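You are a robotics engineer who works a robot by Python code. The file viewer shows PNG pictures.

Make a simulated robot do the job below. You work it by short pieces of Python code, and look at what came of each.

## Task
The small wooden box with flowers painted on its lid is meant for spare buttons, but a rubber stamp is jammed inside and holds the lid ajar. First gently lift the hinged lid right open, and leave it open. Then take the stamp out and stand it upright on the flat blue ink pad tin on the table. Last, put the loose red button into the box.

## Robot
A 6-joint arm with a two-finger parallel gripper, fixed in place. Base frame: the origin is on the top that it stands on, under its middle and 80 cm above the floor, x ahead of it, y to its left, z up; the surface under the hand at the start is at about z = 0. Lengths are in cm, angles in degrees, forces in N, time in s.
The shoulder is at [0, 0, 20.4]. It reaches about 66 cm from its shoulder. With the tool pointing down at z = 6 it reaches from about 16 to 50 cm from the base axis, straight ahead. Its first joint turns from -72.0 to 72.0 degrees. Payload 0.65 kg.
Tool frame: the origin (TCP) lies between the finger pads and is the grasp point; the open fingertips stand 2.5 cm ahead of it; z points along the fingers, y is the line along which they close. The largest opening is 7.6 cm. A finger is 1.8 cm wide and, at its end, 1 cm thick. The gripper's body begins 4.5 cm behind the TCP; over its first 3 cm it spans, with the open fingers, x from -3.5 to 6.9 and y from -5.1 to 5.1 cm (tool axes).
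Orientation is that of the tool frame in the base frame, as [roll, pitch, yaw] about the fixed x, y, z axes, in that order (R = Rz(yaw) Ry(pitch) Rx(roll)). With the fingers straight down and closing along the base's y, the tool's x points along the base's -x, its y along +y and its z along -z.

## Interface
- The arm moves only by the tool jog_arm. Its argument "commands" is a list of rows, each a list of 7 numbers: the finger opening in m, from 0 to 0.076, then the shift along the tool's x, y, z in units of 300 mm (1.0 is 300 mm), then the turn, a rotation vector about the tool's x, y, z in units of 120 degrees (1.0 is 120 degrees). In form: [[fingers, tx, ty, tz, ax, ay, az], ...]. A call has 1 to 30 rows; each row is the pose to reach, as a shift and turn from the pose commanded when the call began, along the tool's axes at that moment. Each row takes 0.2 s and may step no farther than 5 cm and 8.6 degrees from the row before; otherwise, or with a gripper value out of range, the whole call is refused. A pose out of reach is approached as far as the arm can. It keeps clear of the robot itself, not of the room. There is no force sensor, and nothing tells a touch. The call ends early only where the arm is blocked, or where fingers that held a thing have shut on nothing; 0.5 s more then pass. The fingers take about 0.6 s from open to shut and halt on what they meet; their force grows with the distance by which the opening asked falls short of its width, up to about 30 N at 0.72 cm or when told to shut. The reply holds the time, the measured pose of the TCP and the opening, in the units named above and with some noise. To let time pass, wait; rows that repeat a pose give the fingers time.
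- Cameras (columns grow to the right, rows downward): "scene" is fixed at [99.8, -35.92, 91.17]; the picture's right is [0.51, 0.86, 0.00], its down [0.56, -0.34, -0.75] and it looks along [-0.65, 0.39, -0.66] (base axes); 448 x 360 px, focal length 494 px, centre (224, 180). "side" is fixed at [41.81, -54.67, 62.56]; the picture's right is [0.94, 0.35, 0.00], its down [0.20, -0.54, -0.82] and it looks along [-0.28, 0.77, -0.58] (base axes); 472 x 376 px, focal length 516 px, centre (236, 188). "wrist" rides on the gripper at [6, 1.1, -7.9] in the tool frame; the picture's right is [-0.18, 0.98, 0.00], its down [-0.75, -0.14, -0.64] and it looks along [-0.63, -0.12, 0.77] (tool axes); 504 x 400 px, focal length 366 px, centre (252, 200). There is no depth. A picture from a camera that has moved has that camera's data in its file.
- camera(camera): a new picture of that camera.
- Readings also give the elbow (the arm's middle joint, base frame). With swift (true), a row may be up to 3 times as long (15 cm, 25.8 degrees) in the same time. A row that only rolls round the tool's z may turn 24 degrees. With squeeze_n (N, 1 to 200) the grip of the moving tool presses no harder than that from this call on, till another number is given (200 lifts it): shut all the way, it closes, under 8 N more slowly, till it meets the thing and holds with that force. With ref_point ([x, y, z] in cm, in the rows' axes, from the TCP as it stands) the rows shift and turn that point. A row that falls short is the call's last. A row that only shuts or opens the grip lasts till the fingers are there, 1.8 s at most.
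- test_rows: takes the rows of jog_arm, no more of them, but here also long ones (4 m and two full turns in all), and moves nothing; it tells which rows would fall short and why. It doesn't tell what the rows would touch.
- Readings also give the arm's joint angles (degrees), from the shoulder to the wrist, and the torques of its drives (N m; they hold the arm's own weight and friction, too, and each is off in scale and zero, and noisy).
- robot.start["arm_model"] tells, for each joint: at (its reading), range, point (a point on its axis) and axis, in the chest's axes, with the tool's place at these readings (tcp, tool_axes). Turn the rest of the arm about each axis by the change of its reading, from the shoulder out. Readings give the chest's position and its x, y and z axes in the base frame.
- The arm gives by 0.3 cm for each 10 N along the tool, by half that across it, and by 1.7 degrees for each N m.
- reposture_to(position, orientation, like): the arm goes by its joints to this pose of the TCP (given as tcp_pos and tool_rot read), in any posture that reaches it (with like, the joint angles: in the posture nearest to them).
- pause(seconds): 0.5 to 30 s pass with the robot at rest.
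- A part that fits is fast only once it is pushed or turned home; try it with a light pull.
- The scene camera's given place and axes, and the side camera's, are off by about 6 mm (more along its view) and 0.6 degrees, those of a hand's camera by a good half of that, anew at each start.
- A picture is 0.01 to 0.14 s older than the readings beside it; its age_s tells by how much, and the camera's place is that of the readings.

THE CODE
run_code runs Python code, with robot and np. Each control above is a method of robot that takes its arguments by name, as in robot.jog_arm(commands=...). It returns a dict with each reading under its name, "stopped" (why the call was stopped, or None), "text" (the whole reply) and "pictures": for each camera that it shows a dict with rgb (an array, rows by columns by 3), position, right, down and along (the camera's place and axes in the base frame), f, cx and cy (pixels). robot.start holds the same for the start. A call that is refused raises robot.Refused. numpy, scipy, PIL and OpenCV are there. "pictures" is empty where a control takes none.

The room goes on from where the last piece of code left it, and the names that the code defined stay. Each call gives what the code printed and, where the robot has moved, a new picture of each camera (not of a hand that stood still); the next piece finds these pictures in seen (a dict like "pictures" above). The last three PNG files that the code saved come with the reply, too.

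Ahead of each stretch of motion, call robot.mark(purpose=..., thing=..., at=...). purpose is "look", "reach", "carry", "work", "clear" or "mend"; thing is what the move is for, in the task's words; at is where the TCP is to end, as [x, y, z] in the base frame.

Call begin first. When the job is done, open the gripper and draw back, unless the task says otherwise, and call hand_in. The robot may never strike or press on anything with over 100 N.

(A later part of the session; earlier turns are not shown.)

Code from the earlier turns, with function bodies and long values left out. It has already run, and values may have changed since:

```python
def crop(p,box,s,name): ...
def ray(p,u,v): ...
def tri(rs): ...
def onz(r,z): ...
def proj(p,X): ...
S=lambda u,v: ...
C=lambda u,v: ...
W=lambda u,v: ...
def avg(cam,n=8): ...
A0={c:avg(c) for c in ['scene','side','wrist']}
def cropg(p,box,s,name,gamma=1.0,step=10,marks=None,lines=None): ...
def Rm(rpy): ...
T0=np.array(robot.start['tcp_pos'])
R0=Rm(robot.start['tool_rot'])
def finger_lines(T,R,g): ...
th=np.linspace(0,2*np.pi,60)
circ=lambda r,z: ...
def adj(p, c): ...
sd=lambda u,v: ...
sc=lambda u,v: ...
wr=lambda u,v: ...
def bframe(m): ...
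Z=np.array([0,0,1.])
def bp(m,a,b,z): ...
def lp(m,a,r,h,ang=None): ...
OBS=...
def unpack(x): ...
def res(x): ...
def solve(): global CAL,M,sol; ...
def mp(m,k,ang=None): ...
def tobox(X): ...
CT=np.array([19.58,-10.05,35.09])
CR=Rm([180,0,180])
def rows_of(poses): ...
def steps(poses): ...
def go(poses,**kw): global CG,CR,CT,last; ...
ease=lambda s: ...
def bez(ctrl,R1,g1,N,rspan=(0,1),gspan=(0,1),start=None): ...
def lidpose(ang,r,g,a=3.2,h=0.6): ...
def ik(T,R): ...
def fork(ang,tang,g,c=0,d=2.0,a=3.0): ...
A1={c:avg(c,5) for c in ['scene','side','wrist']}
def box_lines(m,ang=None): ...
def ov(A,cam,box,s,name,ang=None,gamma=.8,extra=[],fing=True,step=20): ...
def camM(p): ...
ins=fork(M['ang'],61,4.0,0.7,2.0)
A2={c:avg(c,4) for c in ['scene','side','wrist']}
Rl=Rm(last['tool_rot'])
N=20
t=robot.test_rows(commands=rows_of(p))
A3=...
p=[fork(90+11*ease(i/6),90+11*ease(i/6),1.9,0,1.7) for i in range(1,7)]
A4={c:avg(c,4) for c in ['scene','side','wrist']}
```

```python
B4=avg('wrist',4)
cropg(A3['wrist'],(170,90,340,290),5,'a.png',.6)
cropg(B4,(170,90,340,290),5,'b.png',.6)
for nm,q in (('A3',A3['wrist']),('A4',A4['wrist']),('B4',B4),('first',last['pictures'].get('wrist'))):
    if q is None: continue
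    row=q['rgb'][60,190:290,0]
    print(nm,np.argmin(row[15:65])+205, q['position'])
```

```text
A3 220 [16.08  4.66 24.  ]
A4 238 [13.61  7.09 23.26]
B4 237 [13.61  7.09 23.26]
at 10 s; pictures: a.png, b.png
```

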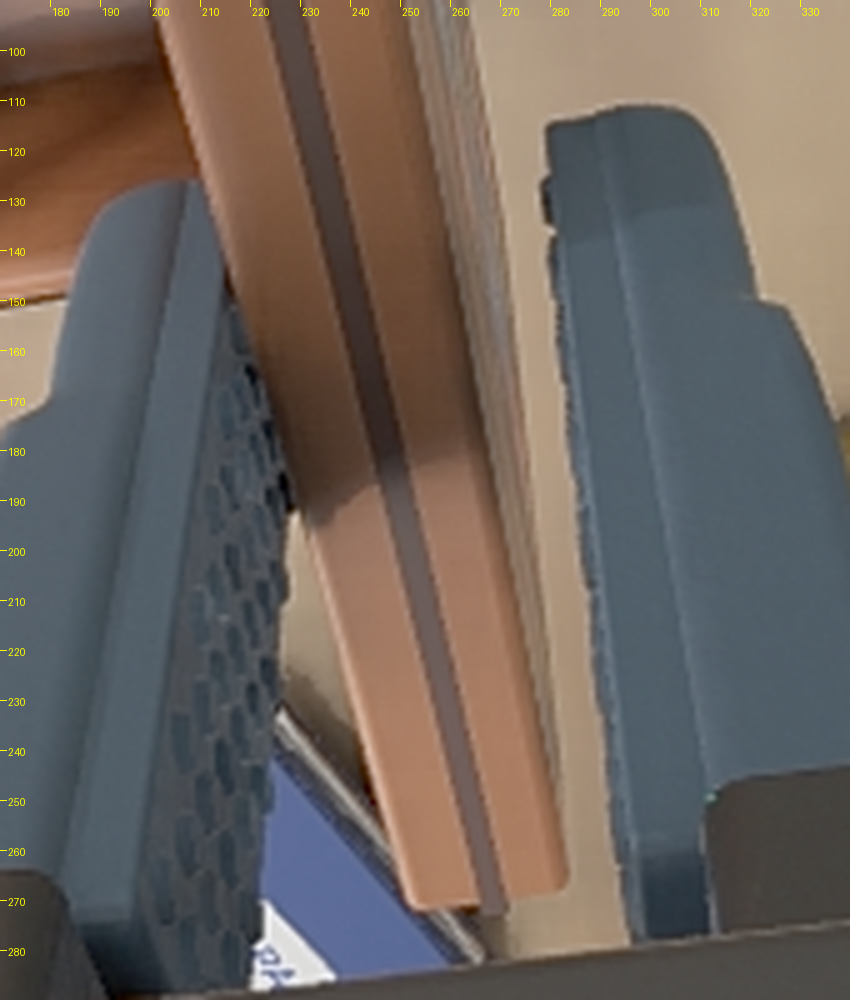

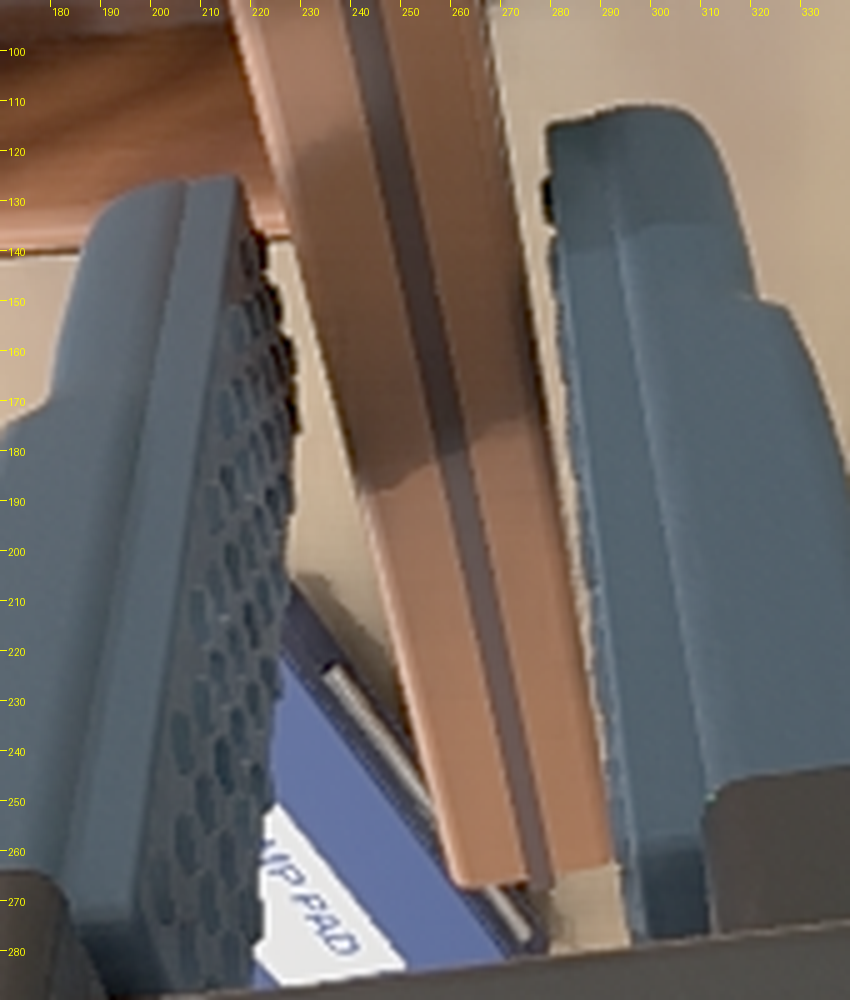

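```python
e=fork(102.7,102.7,1.9,0,1.7)
p=bez([e[0]],e[1],2.9,5)
robot.mark(purpose="work",thing="hinged lid of the wooden box",at=[float(v) for v in p[-1][0]])
go(p)
A5={c:avg(c,4) for c in ['scene','side','wrist']}
ov(A5,'wrist',(0,0,504,400),2,'a.png',ang=103.5)
ov(A5,'side',(150,130,350,340),5,'b.png',ang=103.5)
```

```text
time: 11.6
tcp_pos: [19.29, 9.69, 15.6]
tool_rot: [-167.2, 0.2, -134.9]
grip_width: 2.79
joint angles: [-36.2, -23.6, 0.0, 110.4, -12.6, 87.8, -8.7]
joint torques: [-0.02, -2.09, -0.45, -4.1, -0.19, -0.09, 0.03]
elbow: [-6.59, -4.89, 38.86]
joints allow a turn about the tool's z of: [180.0, -160.0]
chest position: [0.03, -0.03, 20.32]
chest axes: [[1.0, 0.0, 0.0], [0.0, 1.0, 0.0], [0.0, 0.0, 1.0]]
stopped None err [-0.1   0.04  0.08] [ 0.1  -0.17  0.16]
at 12 s; pictures: scene, wrist, side, a.png, b.png
```

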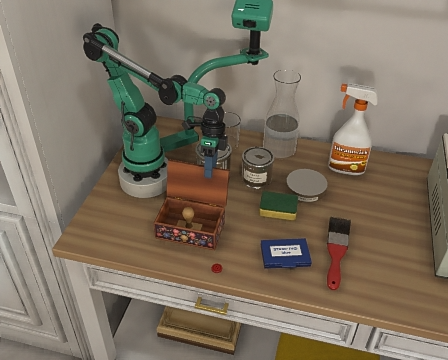

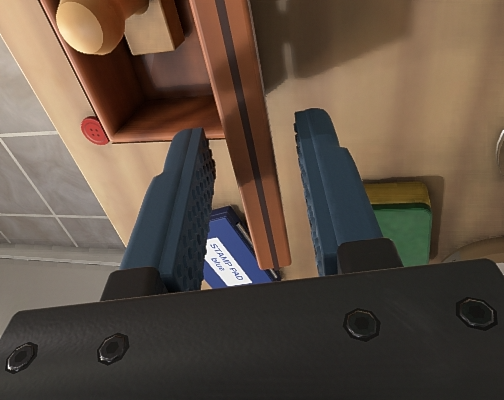

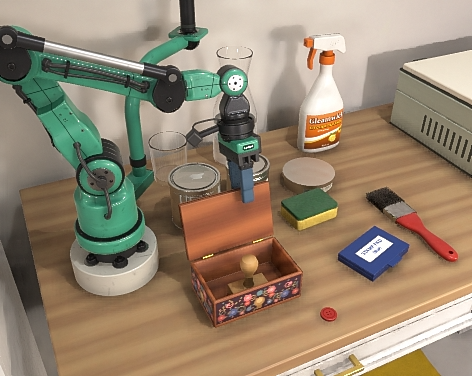

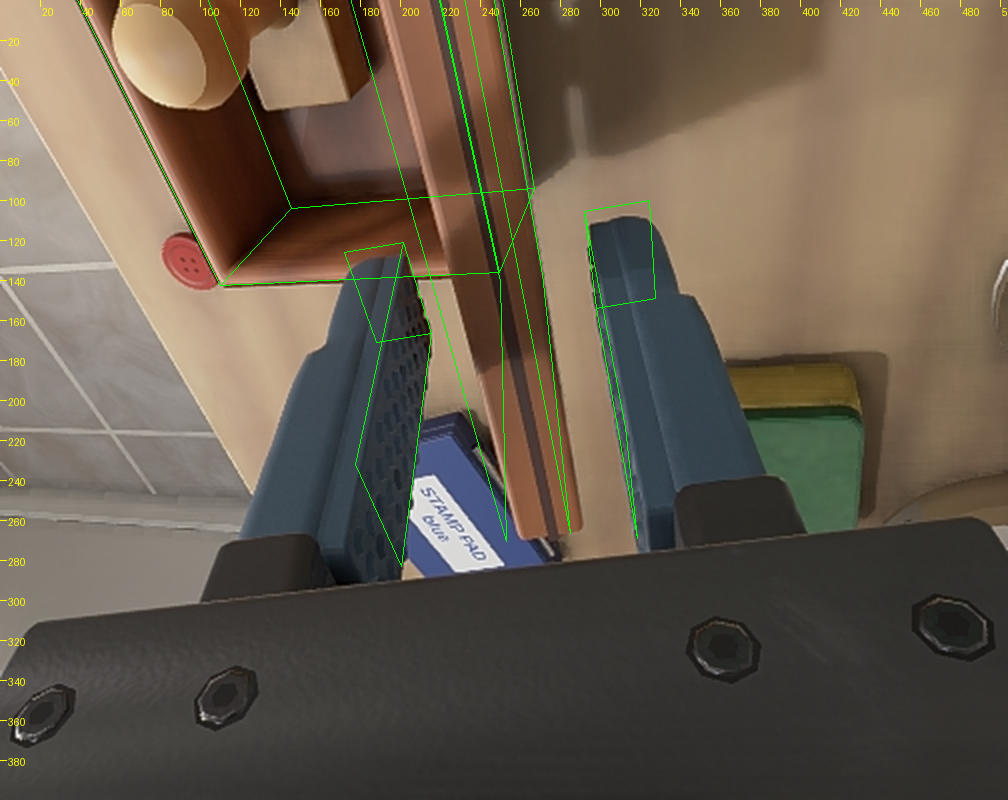

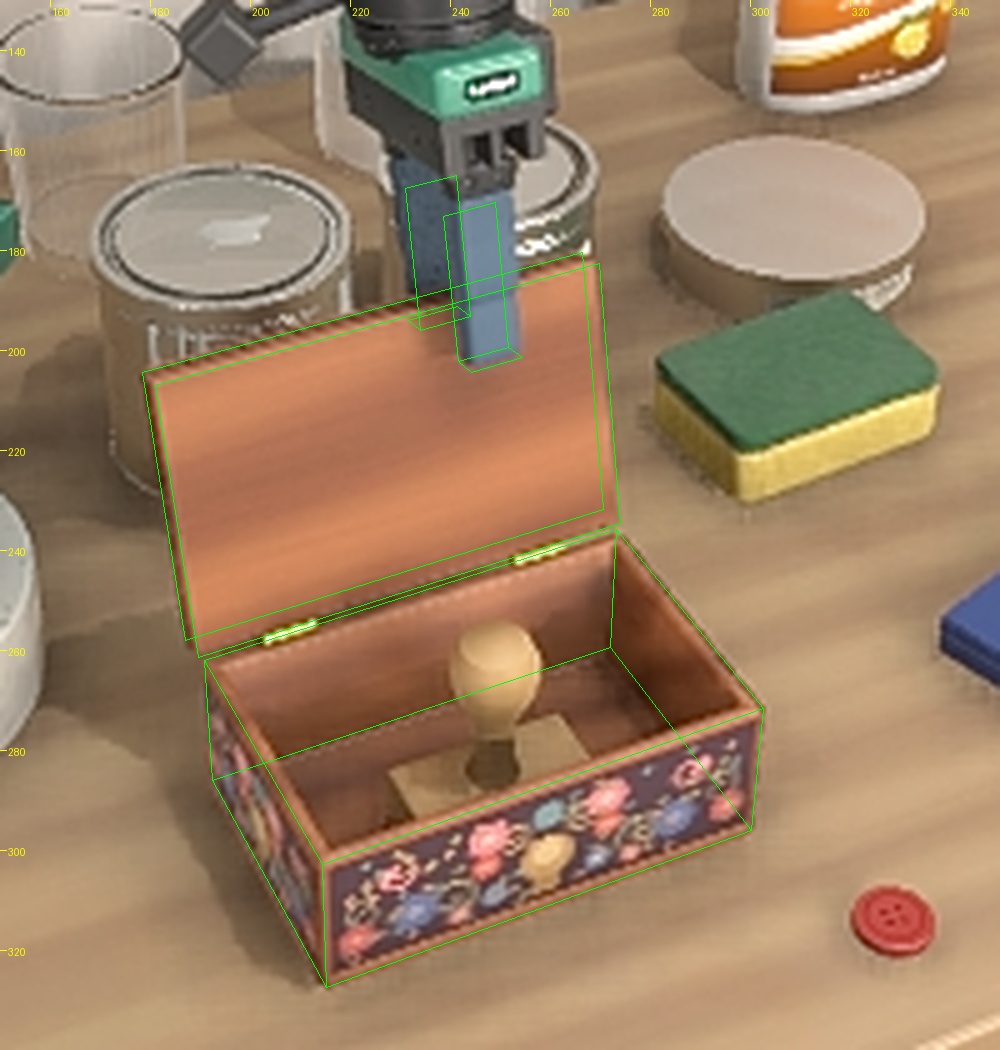

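```python
for nm,A,uv in (('A3',A3,(252,272)),('A4',A4,(261,267.5)),('A5',A5,(260,269.5))):
    q=adj(A['wrist'],CAL['wrist']);an=np.arange(85,115,.1)
    e=[np.linalg.norm(proj(q,mp(M,'LFRb',a))-uv) for a in an];print(nm,an[np.argmin(e)],min(e))
d=np.abs(A5['side']['rgb']-A4['side']['rgb'])*4
cropg({'rgb':d},(150,130,350,340),4,'c.png')
qs=adj(A5['side'],CAL['side']);qc=adj(A3['scene'],CAL['scene'])
rr=[ray(qs,150+496/5,130+668/5),ray(qc,130+408/7,130+582/7),ray(adj(A3['wrist'],CAL['wrist']),168/2,58/2),ray(adj(A5['wrist'],CAL['wrist']),180/2,44/2)]
KN,e=tri(rr);print(KN,tobox(KN),e)
def ring(c,r): return c+np.c_[r*np.cos(th),r*np.sin(th),0*th]
a_,b_,_=tobox(KN)
blk=lambda z:np.array([bp(M,a_+i*3.15,b_+j*1.5,z) for i,j in [(1,1),(1,-1),(-1,-1),(-1,1),(1,1)]])
ex=[ring(KN,1.35),np.array([KN+1.5*Z,KN*[1,1,0]]),blk(2.5)]
cropg(qs,(215,240,285,305),14,'a.png',.7,lines=[proj(qs,l) for l in ex])
q=adj(A3['wrist'],CAL['wrist']);cropg(q,(20,0,220,170),5,'b.png',.7,lines=[proj(q,l) for l in ex])
```

```text
A3 90.49999999999969 3.608203632718041
A4 103.39999999999895 0.4728215886356272
A5 104.99999999999886 0.3787349181448243
[23.77  1.09  7.11] [0.01 5.89 7.11] [0.06, 0.01, 0.08, 0.01]
at 12 s; pictures: c.png, a.png, b.png
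```

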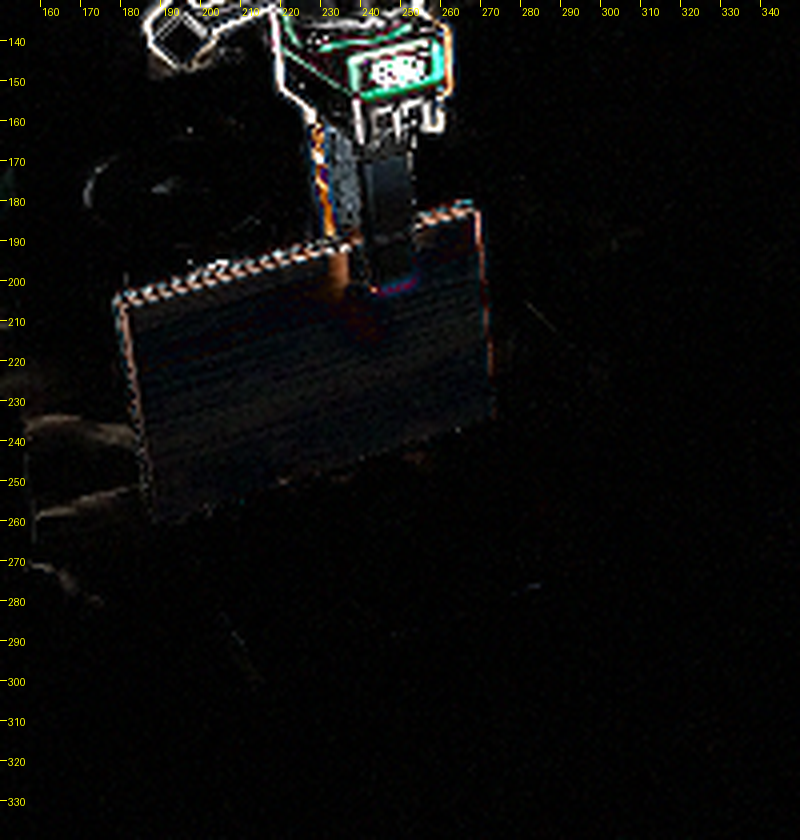

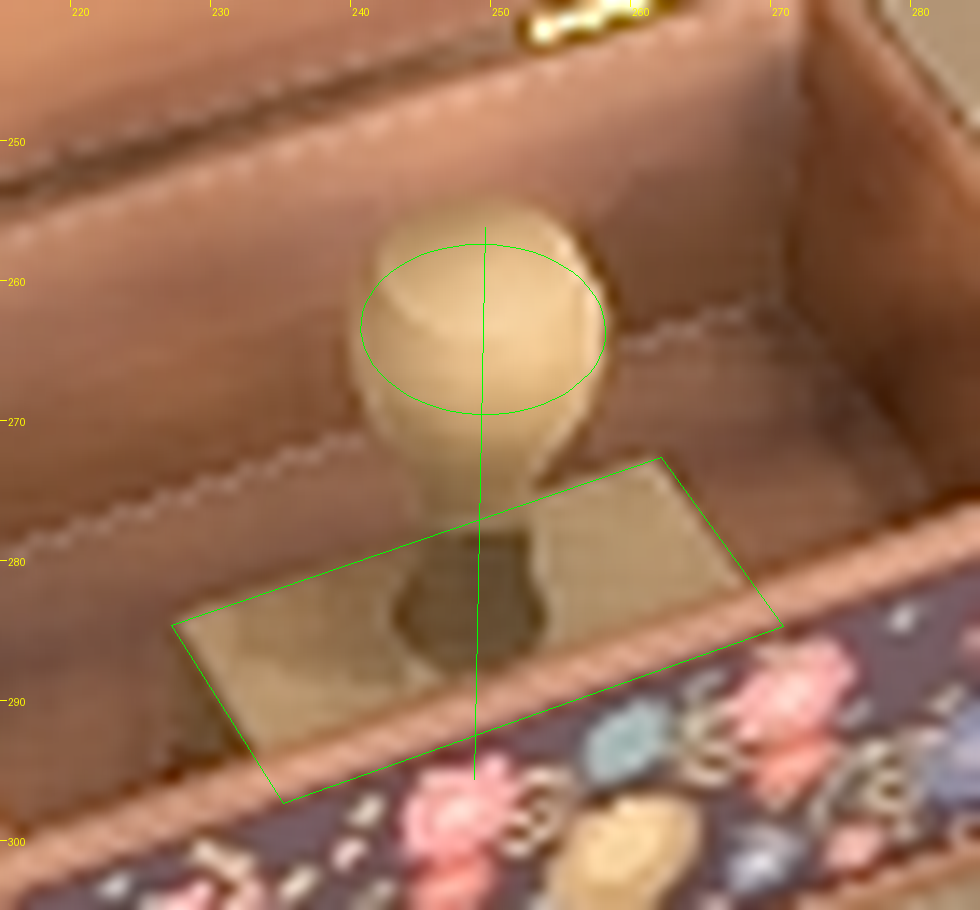

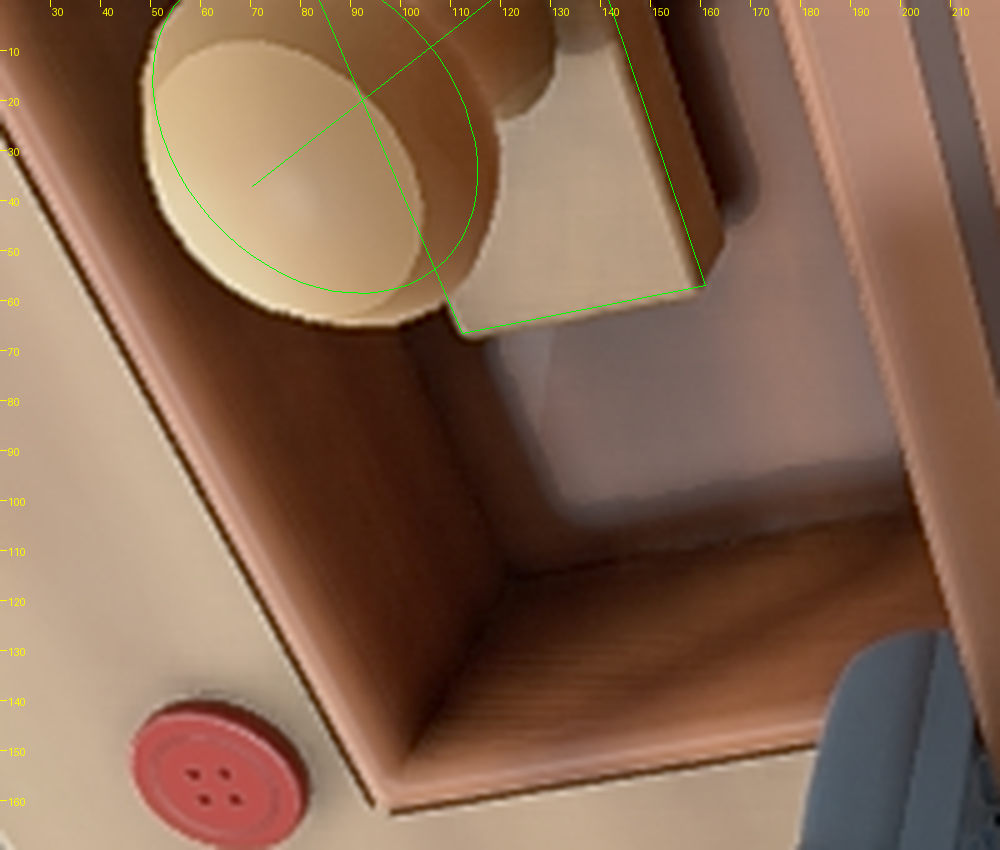

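```python
o,u,n=bframe(M)
def Rdown(yaw):
    y=np.radians(yaw);x=-np.array([np.cos(y),np.sin(y),0]);z=-Z
    return np.stack([x,np.cross(z,x),z],1)
def hand_pts(g):
    P=[]
    for s in (1,-1):
        for zz in np.linspace(-4.5,2.5,15):
            for yy in np.linspace(0,1.0 if zz>0.7 else 1.5,4):
                for xx in (-.9,0,.9): P.append([xx,s*(g/2+yy),zz])
    for xx in np.linspace(-3.5,6.9,11):
        for yy in np.linspace(-5.1,5.1,11):
            for zz in (-4.5,-6,-7.5,-9,-10.5): P.append([xx,yy,zz])
    return np.array(P)
def dbox(P,lo,hi):
    return np.linalg.norm(np.maximum(np.maximum(np.array(lo)-P,P-np.array(hi)),0),axis=1).min()
def clear(pose,extra=None):
    T,R,g=pose;H=hand_pts(g)
    if extra is not None: H=np.r_[H,extra]
    d=T+H@R.T-o;B=np.c_[d@u,d@n,d[:,2]]
    an=np.radians(105);zz=B[:,2]-M['H']
    Lc=np.c_[B[:,0],B[:,1]*np.cos(an)+zz*np.sin(an),-B[:,1]*np.sin(an)+zz*np.cos(an)]
    w=.6;L2=M['L']/2;D=M['D'];H_=M['H']
    walls=min(dbox(B,[-L2,0,0],[L2,w+.1,H_]),dbox(B,[-L2,D-w,0],[L2,D,H_]),dbox(B,[-L2,0,0],[-L2+w,D,H_]),dbox(B,[L2-w,0,0],[L2,D,H_]))
    return np.array([dbox(Lc,[-7.7,0,0],[7.7,9.8,1.25]),walls])
G=np.array([KN[0],KN[1],8.1]);RS=Rdown(M['yaw'])
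p=bez([CT-CR[:,2]*8,G+[0,0,19],G+[0,0,9],G],RS,4.0,18,rspan=(0.2,0.75),gspan=(0.3,0.6))
for q in p: print(q[0],tobox(q[0]),clear(q))
print(steps(p).max(0))
t=robot.test_rows(commands=rows_of(p));print(t['text'])
```

```text
[19.36  9.68 15.74] [ 3.   -3.3  15.74] [0.76 8.31]
[19.28  9.74 16.39] [ 2.99 -3.39 16.39] [0.72 8.96]
[19.23  9.72 17.4 ] [ 2.93 -3.41 17.4 ] [0.54 9.97]
[19.29  9.47 18.72] [ 2.8  -3.2  18.72] [ 1.43 11.24]
[19.56  8.85 20.16] [ 2.55 -2.56 20.16] [ 2.68 12.48]
[20.11  7.74 21.47] [ 2.15 -1.39 21.47] [ 3.75 13.53]
[20.96  6.15 22.23] [ 1.62  0.33 22.23] [ 4.53 14.05]
[21.93  4.37 21.93] [ 1.04  2.27 21.93] [ 4.87 13.68]
[22.71  2.97 20.56] [ 0.6   3.81 20.56] [ 4.74 12.39]
[23.2   2.1  18.68] [ 0.33  4.77 18.68] [ 4.64 10.66]
[23.49  1.6  16.69] [ 0.17  5.33 16.69] [4.54 8.84]
[23.64  1.32 14.75] [ 0.08  5.64 14.75] [4.34 6.87]
[23.72  1.18 12.94] [ 0.04  5.79 12.94] [4.   5.03]
[23.76  1.12 11.34] [ 0.02  5.86 11.34] [3.43 3.42]
[23.77  1.1  10.  ] [ 0.02  5.88 10.  ] [3.1  2.08]
[23.77  1.1   8.98] [0.01 5.89 8.98] [2.84 1.06]
[23.77  1.09  8.33] [0.01 5.89 8.33] [2.68 0.41]
[23.77  1.09  8.1 ] [0.01 5.89 8.1 ] [2.62 0.19]
[2.12 1.92]
every row is in reach
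at 12 s; pictures: scene, wrist, side
```

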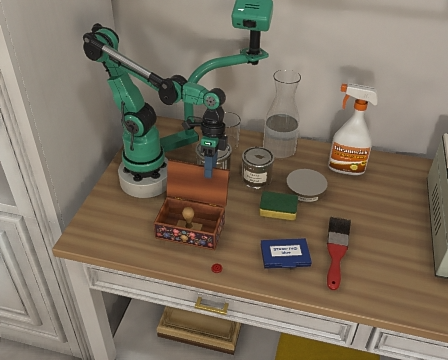

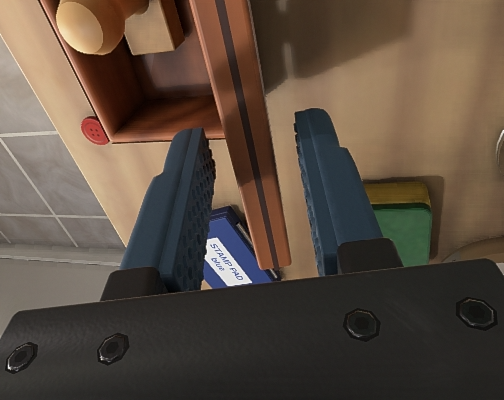

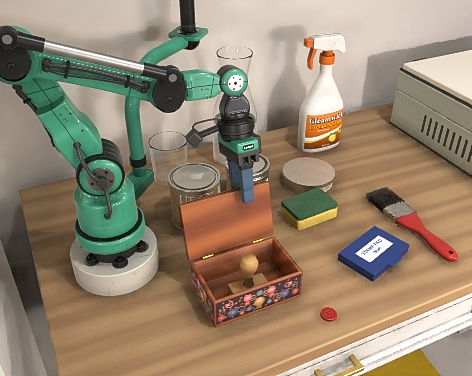

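```python
p=bez([CT-CR[:,2]*7-0.6*n,G+[0,0,16],G+[0,0,8],G],RS,4.1,17,rspan=(0.2,0.75),gspan=(0.3,0.6))
print(np.array([clear(q) for q in p]).T)
assert min(clear(q)[0] for q in p)>0.5
robot.mark(purpose="reach",thing="rubber stamp",at=[float(v) for v in G])
go(p)
A6={c:avg(c,4) for c in ['scene','side','wrist']}
ov(A6,'wrist',(0,0,504,400),2,'a.png',ang=105,extra=ex)
ov(A6,'side',(150,130,350,340),5,'b.png',ang=105)
```

```text
[[ 0.77  0.77  0.6   1.37  2.33  2.87  3.27  3.63  4.03  4.17  4.15  3.9
   3.41  3.1   2.85  2.68  2.62]
 [ 8.31  8.96  9.97 11.18 12.13 12.62 12.45 11.63 10.24  8.61  6.84  5.02
   3.42  2.09  1.07  0.41  0.18]]
time: 15.3
tcp_pos: [23.8, 1.12, 8.03]
tool_rot: [-179.9, -0.1, -134.7]
grip_width: 4.21
joint angles: [-2.8, 3.6, 0.0, 141.2, -0.1, 90.0, -42.5]
joint torques: [0.25, -3.44, -0.43, -3.02, -0.02, 0.05, 0.0]
elbow: [1.28, -0.0, 40.24]
joints allow a turn about the tool's z of: [210.0, -130.0]
chest position: [0.03, -0.03, 20.32]
chest axes: [[1.0, 0.0, 0.0], [0.0, 1.0, 0.0], [0.0, 0.0, 1.0]]
stopped None err [ 0.03  0.03 -0.07] [ 0.1   0.1  -0.08]
at 15 s; pictures: scene, wrist, side, a.png, b.png
```

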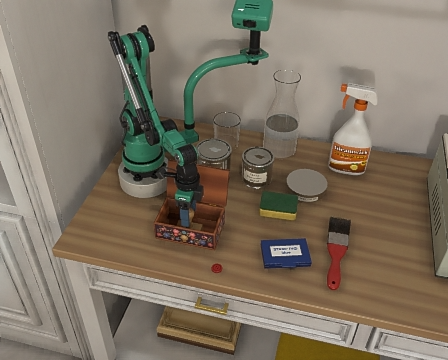

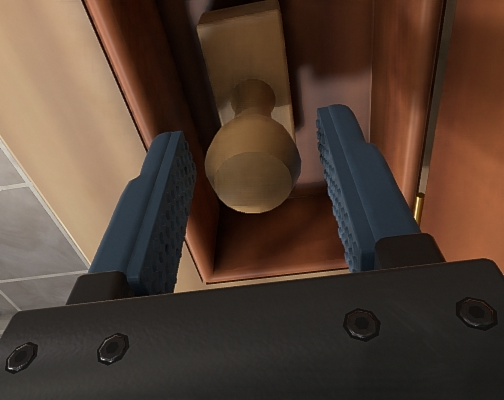

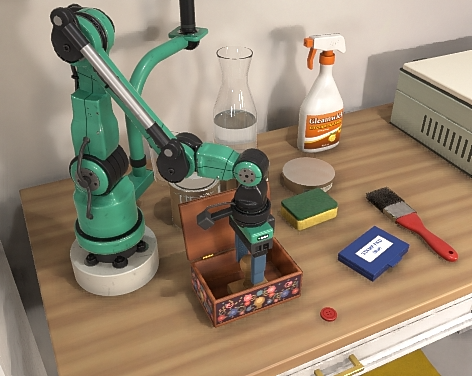

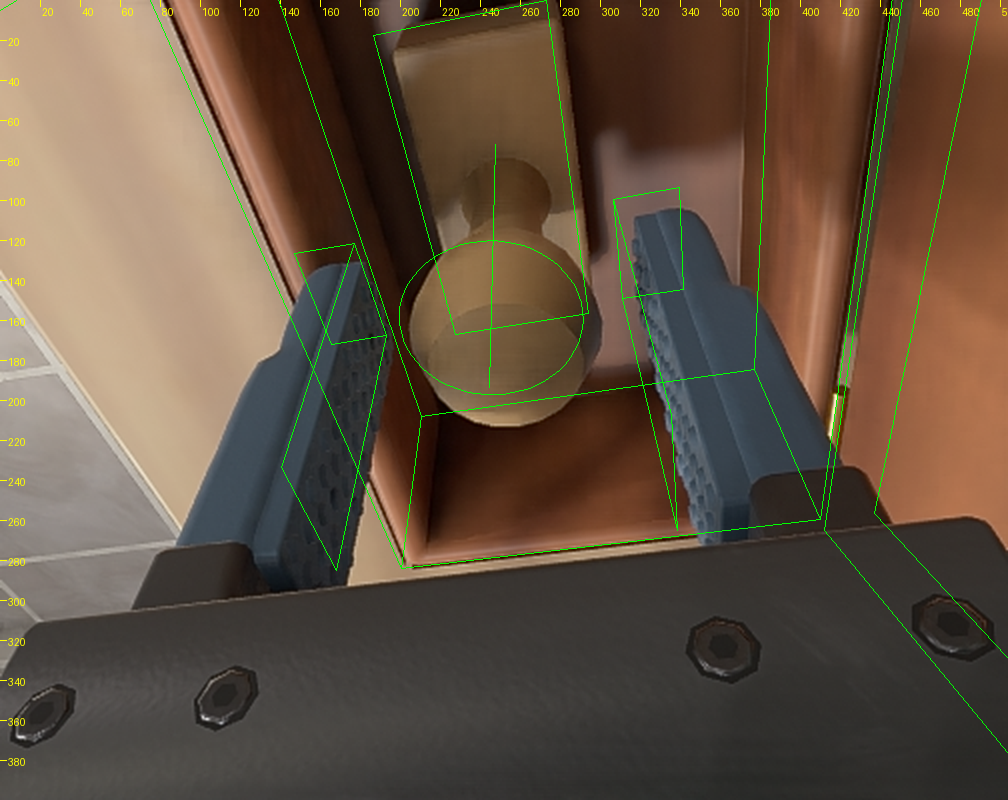

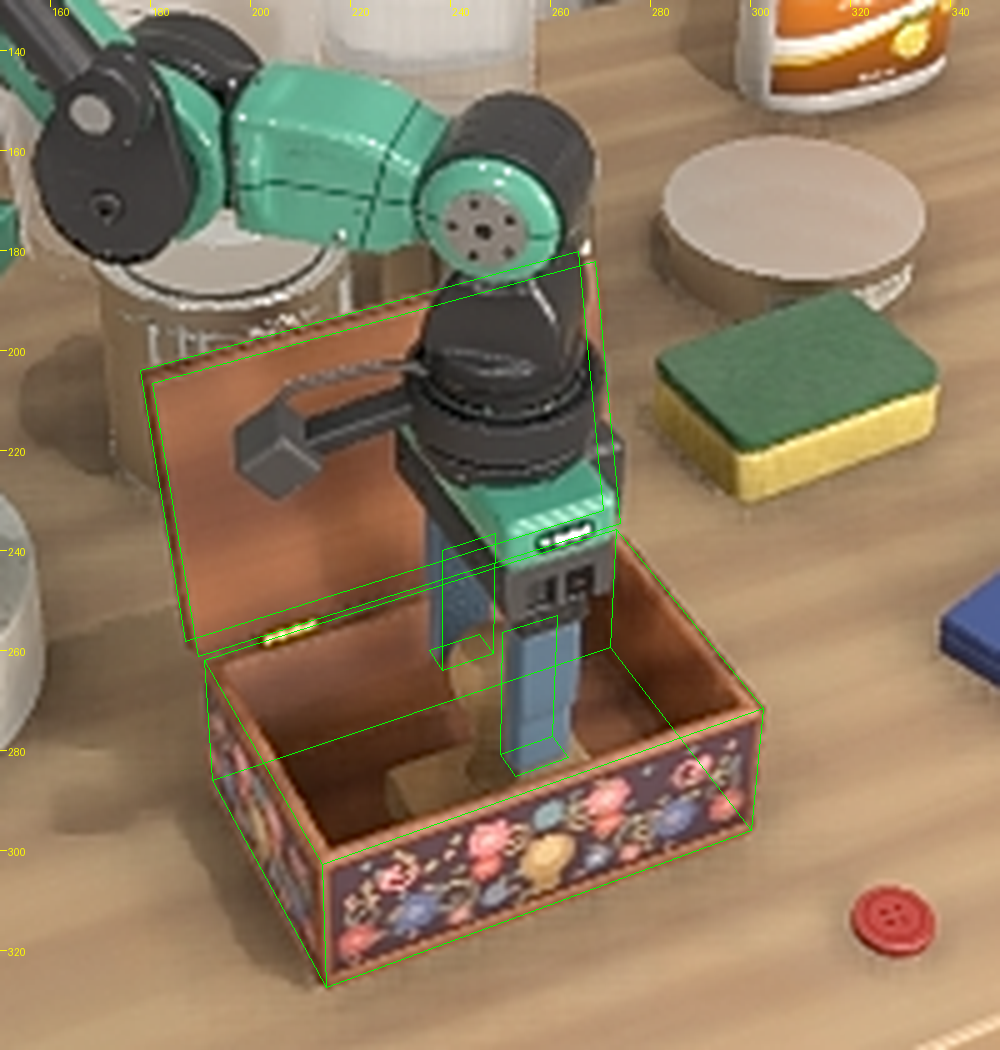

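```python
robot.mark(purpose="reach",thing="rubber stamp",at=[float(v) for v in G])
go([(CT,CR,0.0)],squeeze_n=14)
A7={c:avg(c,4) for c in ['wrist']}
cropg(A7['wrist'],(130,0,400,290),4,'a.png',.6,step=20)
# floor height from inner corner
X,e=tri([ray(adj(A3['wrist'],CAL['wrist']),20+503/5,578/5),ray(adj(A5['wrist'],CAL['wrist']),290/2,202/2),ray(adj(A6['wrist'],CAL['wrist']),437/2,408/2)]);print(tobox(X),e)
qs=adj(A5['side'],CAL['side'])
r=ray(qs,215+783/14,240+292/14)
for z in (0.3,.6,.9): print(z,tobox(onz(r,z)),tobox(onz(ray(adj(A3['wrist'],CAL['wrist']),20+503/5,578/5),z)))
print(tobox(onz(ray(adj(A3['wrist'],CAL['wrist']),20+402/5,770/5),M['H'])))
qs=adj(A0['side'],CAL['side']);qc=adj(A0['scene'],CAL['scene'])
for k,a,b in [('pad',(977,514),(876,425)),('p1',(832,534),(724,357)),('p2',(979,422),(993,348)),('p3',(1116,498),(1030,487)),('p4',(972,620),(746,498))]:
    X,e=tri([ray(qs,130+a[0]/4,120+a[1]/4),ray(qc,140+b[0]/6,180+b[1]/6)]);print(k,X,e)
cropg(A6['wrist'],(130,0,450,290),3,'b.png',.5,step=20)
cropg(A0['side'],(325,215,420,290),11,'c.png',.7)
```

```text
time: 16.8
tcp_pos: [23.8, 1.12, 8.03]
tool_rot: [-179.9, -0.1, -134.7]
grip_width: 2.77
joint angles: [-2.8, 3.6, 0.0, 141.2, -0.2, 90.0, -42.5]
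joint torques: [0.19, -3.33, -0.51, -3.07, -0.03, 0.05, 0.0]
elbow: [1.28, -0.0, 40.24]
joints allow a turn about the tool's z of: [210.0, -130.0]
chest position: [0.03, -0.03, 20.32]
chest axes: [[1.0, 0.0, 0.0], [0.0, 1.0, 0.0], [0.0, 0.0, 1.0]]
stopped None err [ 0.03  0.03 -0.07] [ 0.1   0.1  -0.08]
[6.92 8.98 0.62] [0.12, 0.06, 0.19]
0.3 [6.99 0.48 0.3 ] [7.14 9.25 0.3 ]
0.6 [6.82 0.76 0.6 ] [7.02 9.1  0.6 ]
0.9 [6.66 1.04 0.9 ] [6.89 8.96 0.9 ]
[7.12 9.05 5.42]
pad [41.4  17.7   1.53] [0.05, 0.05]
p1 [35.58 14.36  1.58] [0.08, 0.08]
p2 [40.6  24.12  1.64] [0.01, 0.01]
p3 [47.02 20.92  1.56] [0.01, 0.01]
p4 [42.03 11.01  1.65] [0.06, 0.06]
at 17 s; pictures: scene, wrist, side, a.png, b.png, c.png
```

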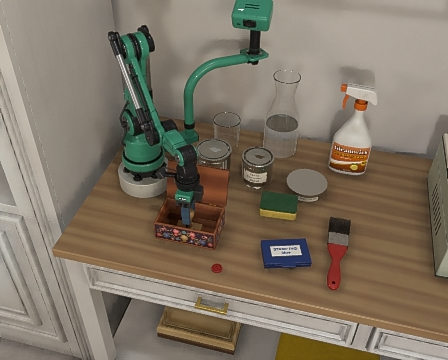

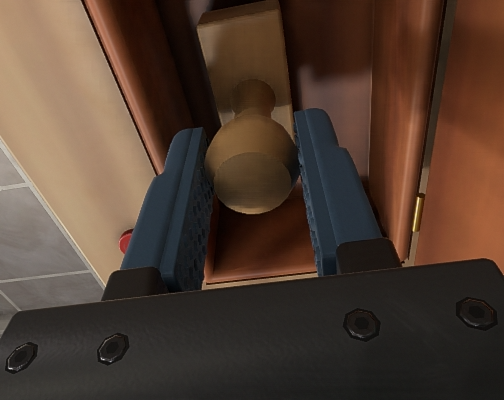

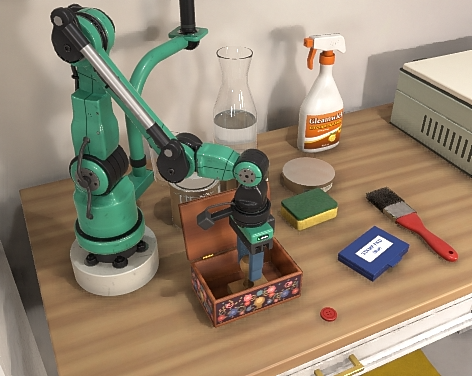

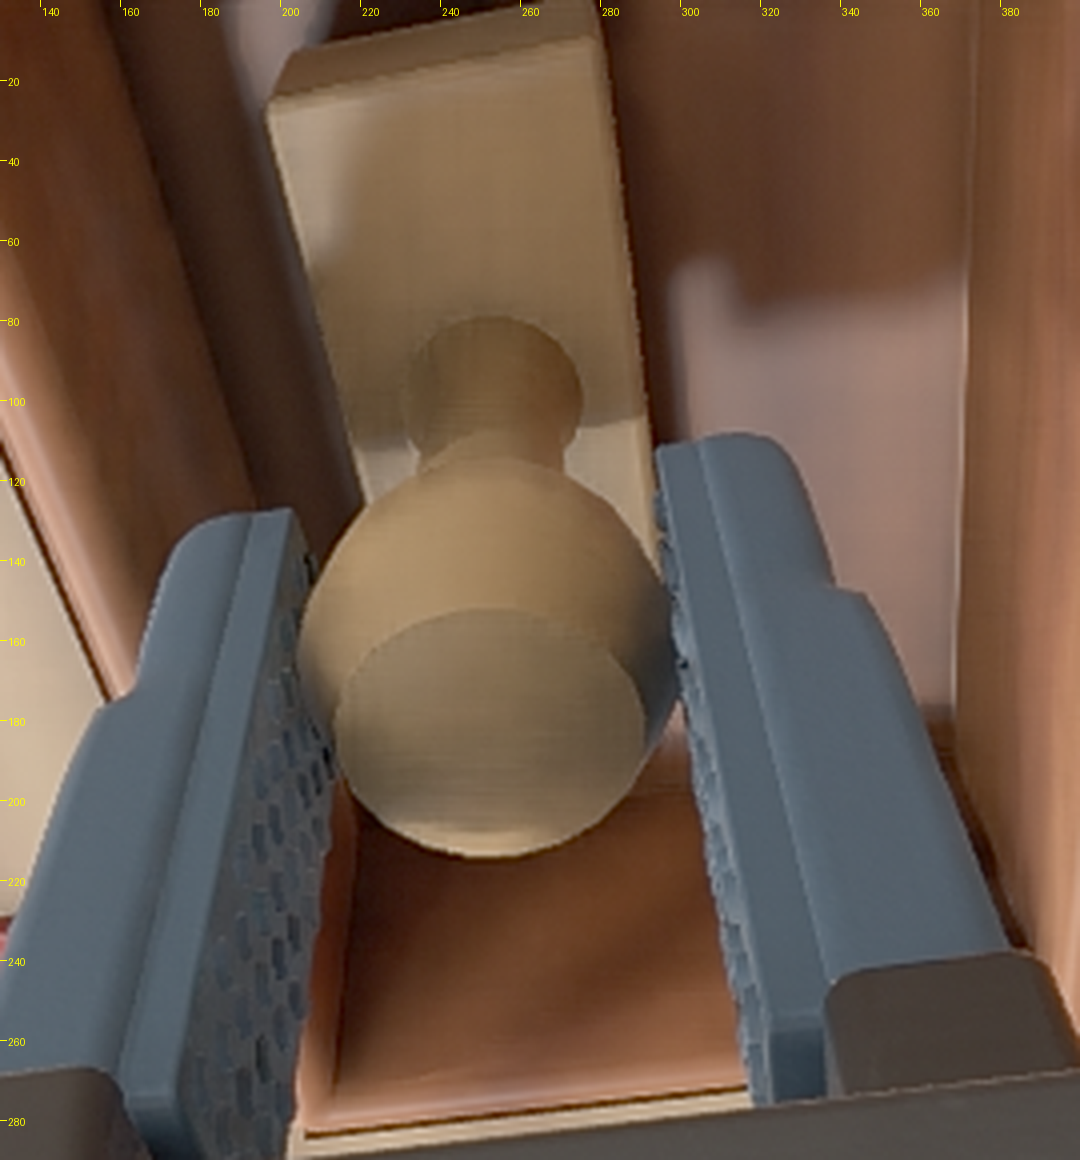

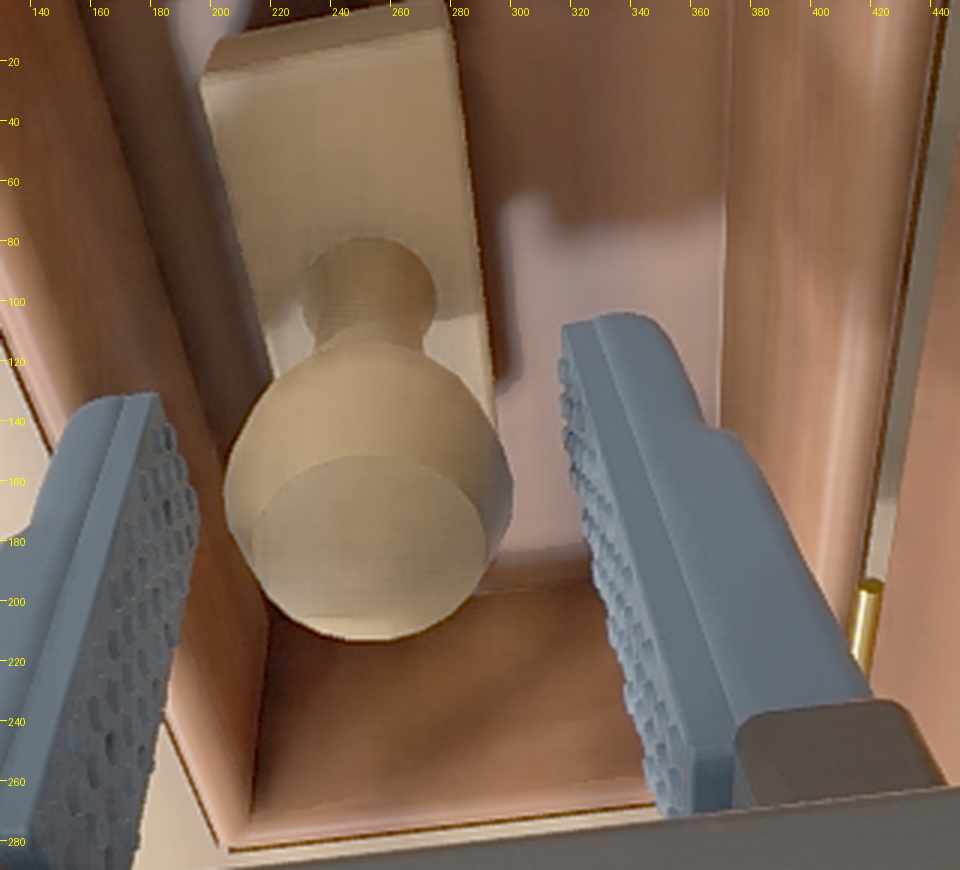

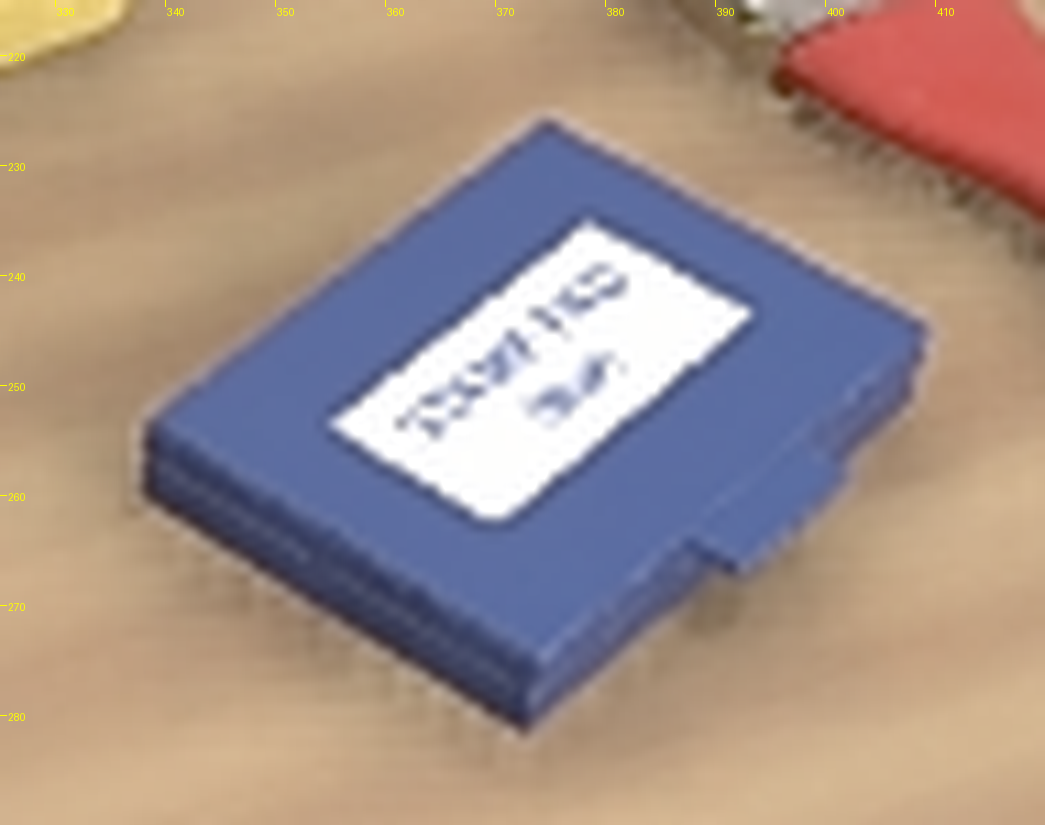

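```python
PAD=np.array([41.35,17.63,0]);RP=Rdown(63)
stamp_pts=np.array([[x,y,z] for x in np.linspace(-3.15,3.15,7) for y in (-1.5,0,1.5) for z in (5.6,6.5,7.5)])
E=PAD+[0,0,10.2]
p=bez([G+[0,0,9],G+[0,0,14],PAD+[-2,-2,18],PAD+[0,0,16],E],RP,0.0,20,rspan=(0.3,0.85))
print(np.array([clear(q,stamp_pts) for q in p]).T);print(np.array([q[0] for q in p]).T);print(steps(p).max(0))
t=robot.test_rows(commands=rows_of(p));print(t['text'])
assert 'every row' in t['text'] and min(clear(q,stamp_pts)[1] for q in p[3:])>1.0
robot.mark(purpose="carry",thing="rubber stamp",at=[float(v) for v in E])
go(p)
A8={c:avg(c,5) for c in ['scene','side','wrist']}
cropg(A8['wrist'],(100,0,400,290),4,'a.png',.6,step=20)
cropg(A8['side'],(325,185,425,290),10,'b.png',.7)
cropg(A8['scene'],(250,200,330,280),12,'c.png',.6)
```

```text
[[ 2.68  2.87  3.17  3.59  4.45  4.93  5.37  5.66  5.91  6.23  6.8   8.01
   8.97  9.38  9.92 10.35 10.53 10.5  10.42 10.38]
 [ 1.54  1.54  1.54  1.54  1.65  2.91  4.08  4.95  5.35  5.39  5.65  6.72
   8.2   9.78 11.21 12.3  12.93 13.14 12.78 12.59]]
[[23.77 23.77 23.79 23.87 24.13 24.79 26.04 27.7  29.55 31.46 33.36 35.21
  36.93 38.48 39.78 40.7  41.17 41.32 41.35 41.35]
 [ 1.09  1.1   1.11  1.18  1.43  2.05  3.21  4.77  6.5   8.29 10.08 11.81
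  13.43 14.9  16.13 17.   17.45 17.6  17.63 17.63]
 [ 8.35  9.08 10.23 11.74 13.54 15.42 16.95 17.87 18.27 18.31 18.07 17.61
  16.94 16.08 14.98 13.67 12.31 11.18 10.45 10.2 ]]
[2.62 2.42]
every row is in reach
time: 21.1
tcp_pos: [41.23, 17.7, 10.29]
tool_rot: [-179.7, 0.0, -117.3]
grip_width: 2.77
joint angles: [-23.2, 51.7, 0.0, 107.2, -0.2, 89.8, -39.5]
joint torques: [0.49, -8.29, -0.58, -4.3, -0.02, 0.06, -0.02]
elbow: [14.3, 6.26, 32.73]
joints allow a turn about the tool's z of: [210.0, -130.0]
chest position: [0.03, -0.03, 20.32]
chest axes: [[1.0, 0.0, 0.0], [0.0, 1.0, 0.0], [0.0, 0.0, 1.0]]
stopped None err [-0.12  0.07  0.09] [0.3 0.  0.3]
at 21 s; pictures: scene, wrist, side, a.png, b.png, c.png
```

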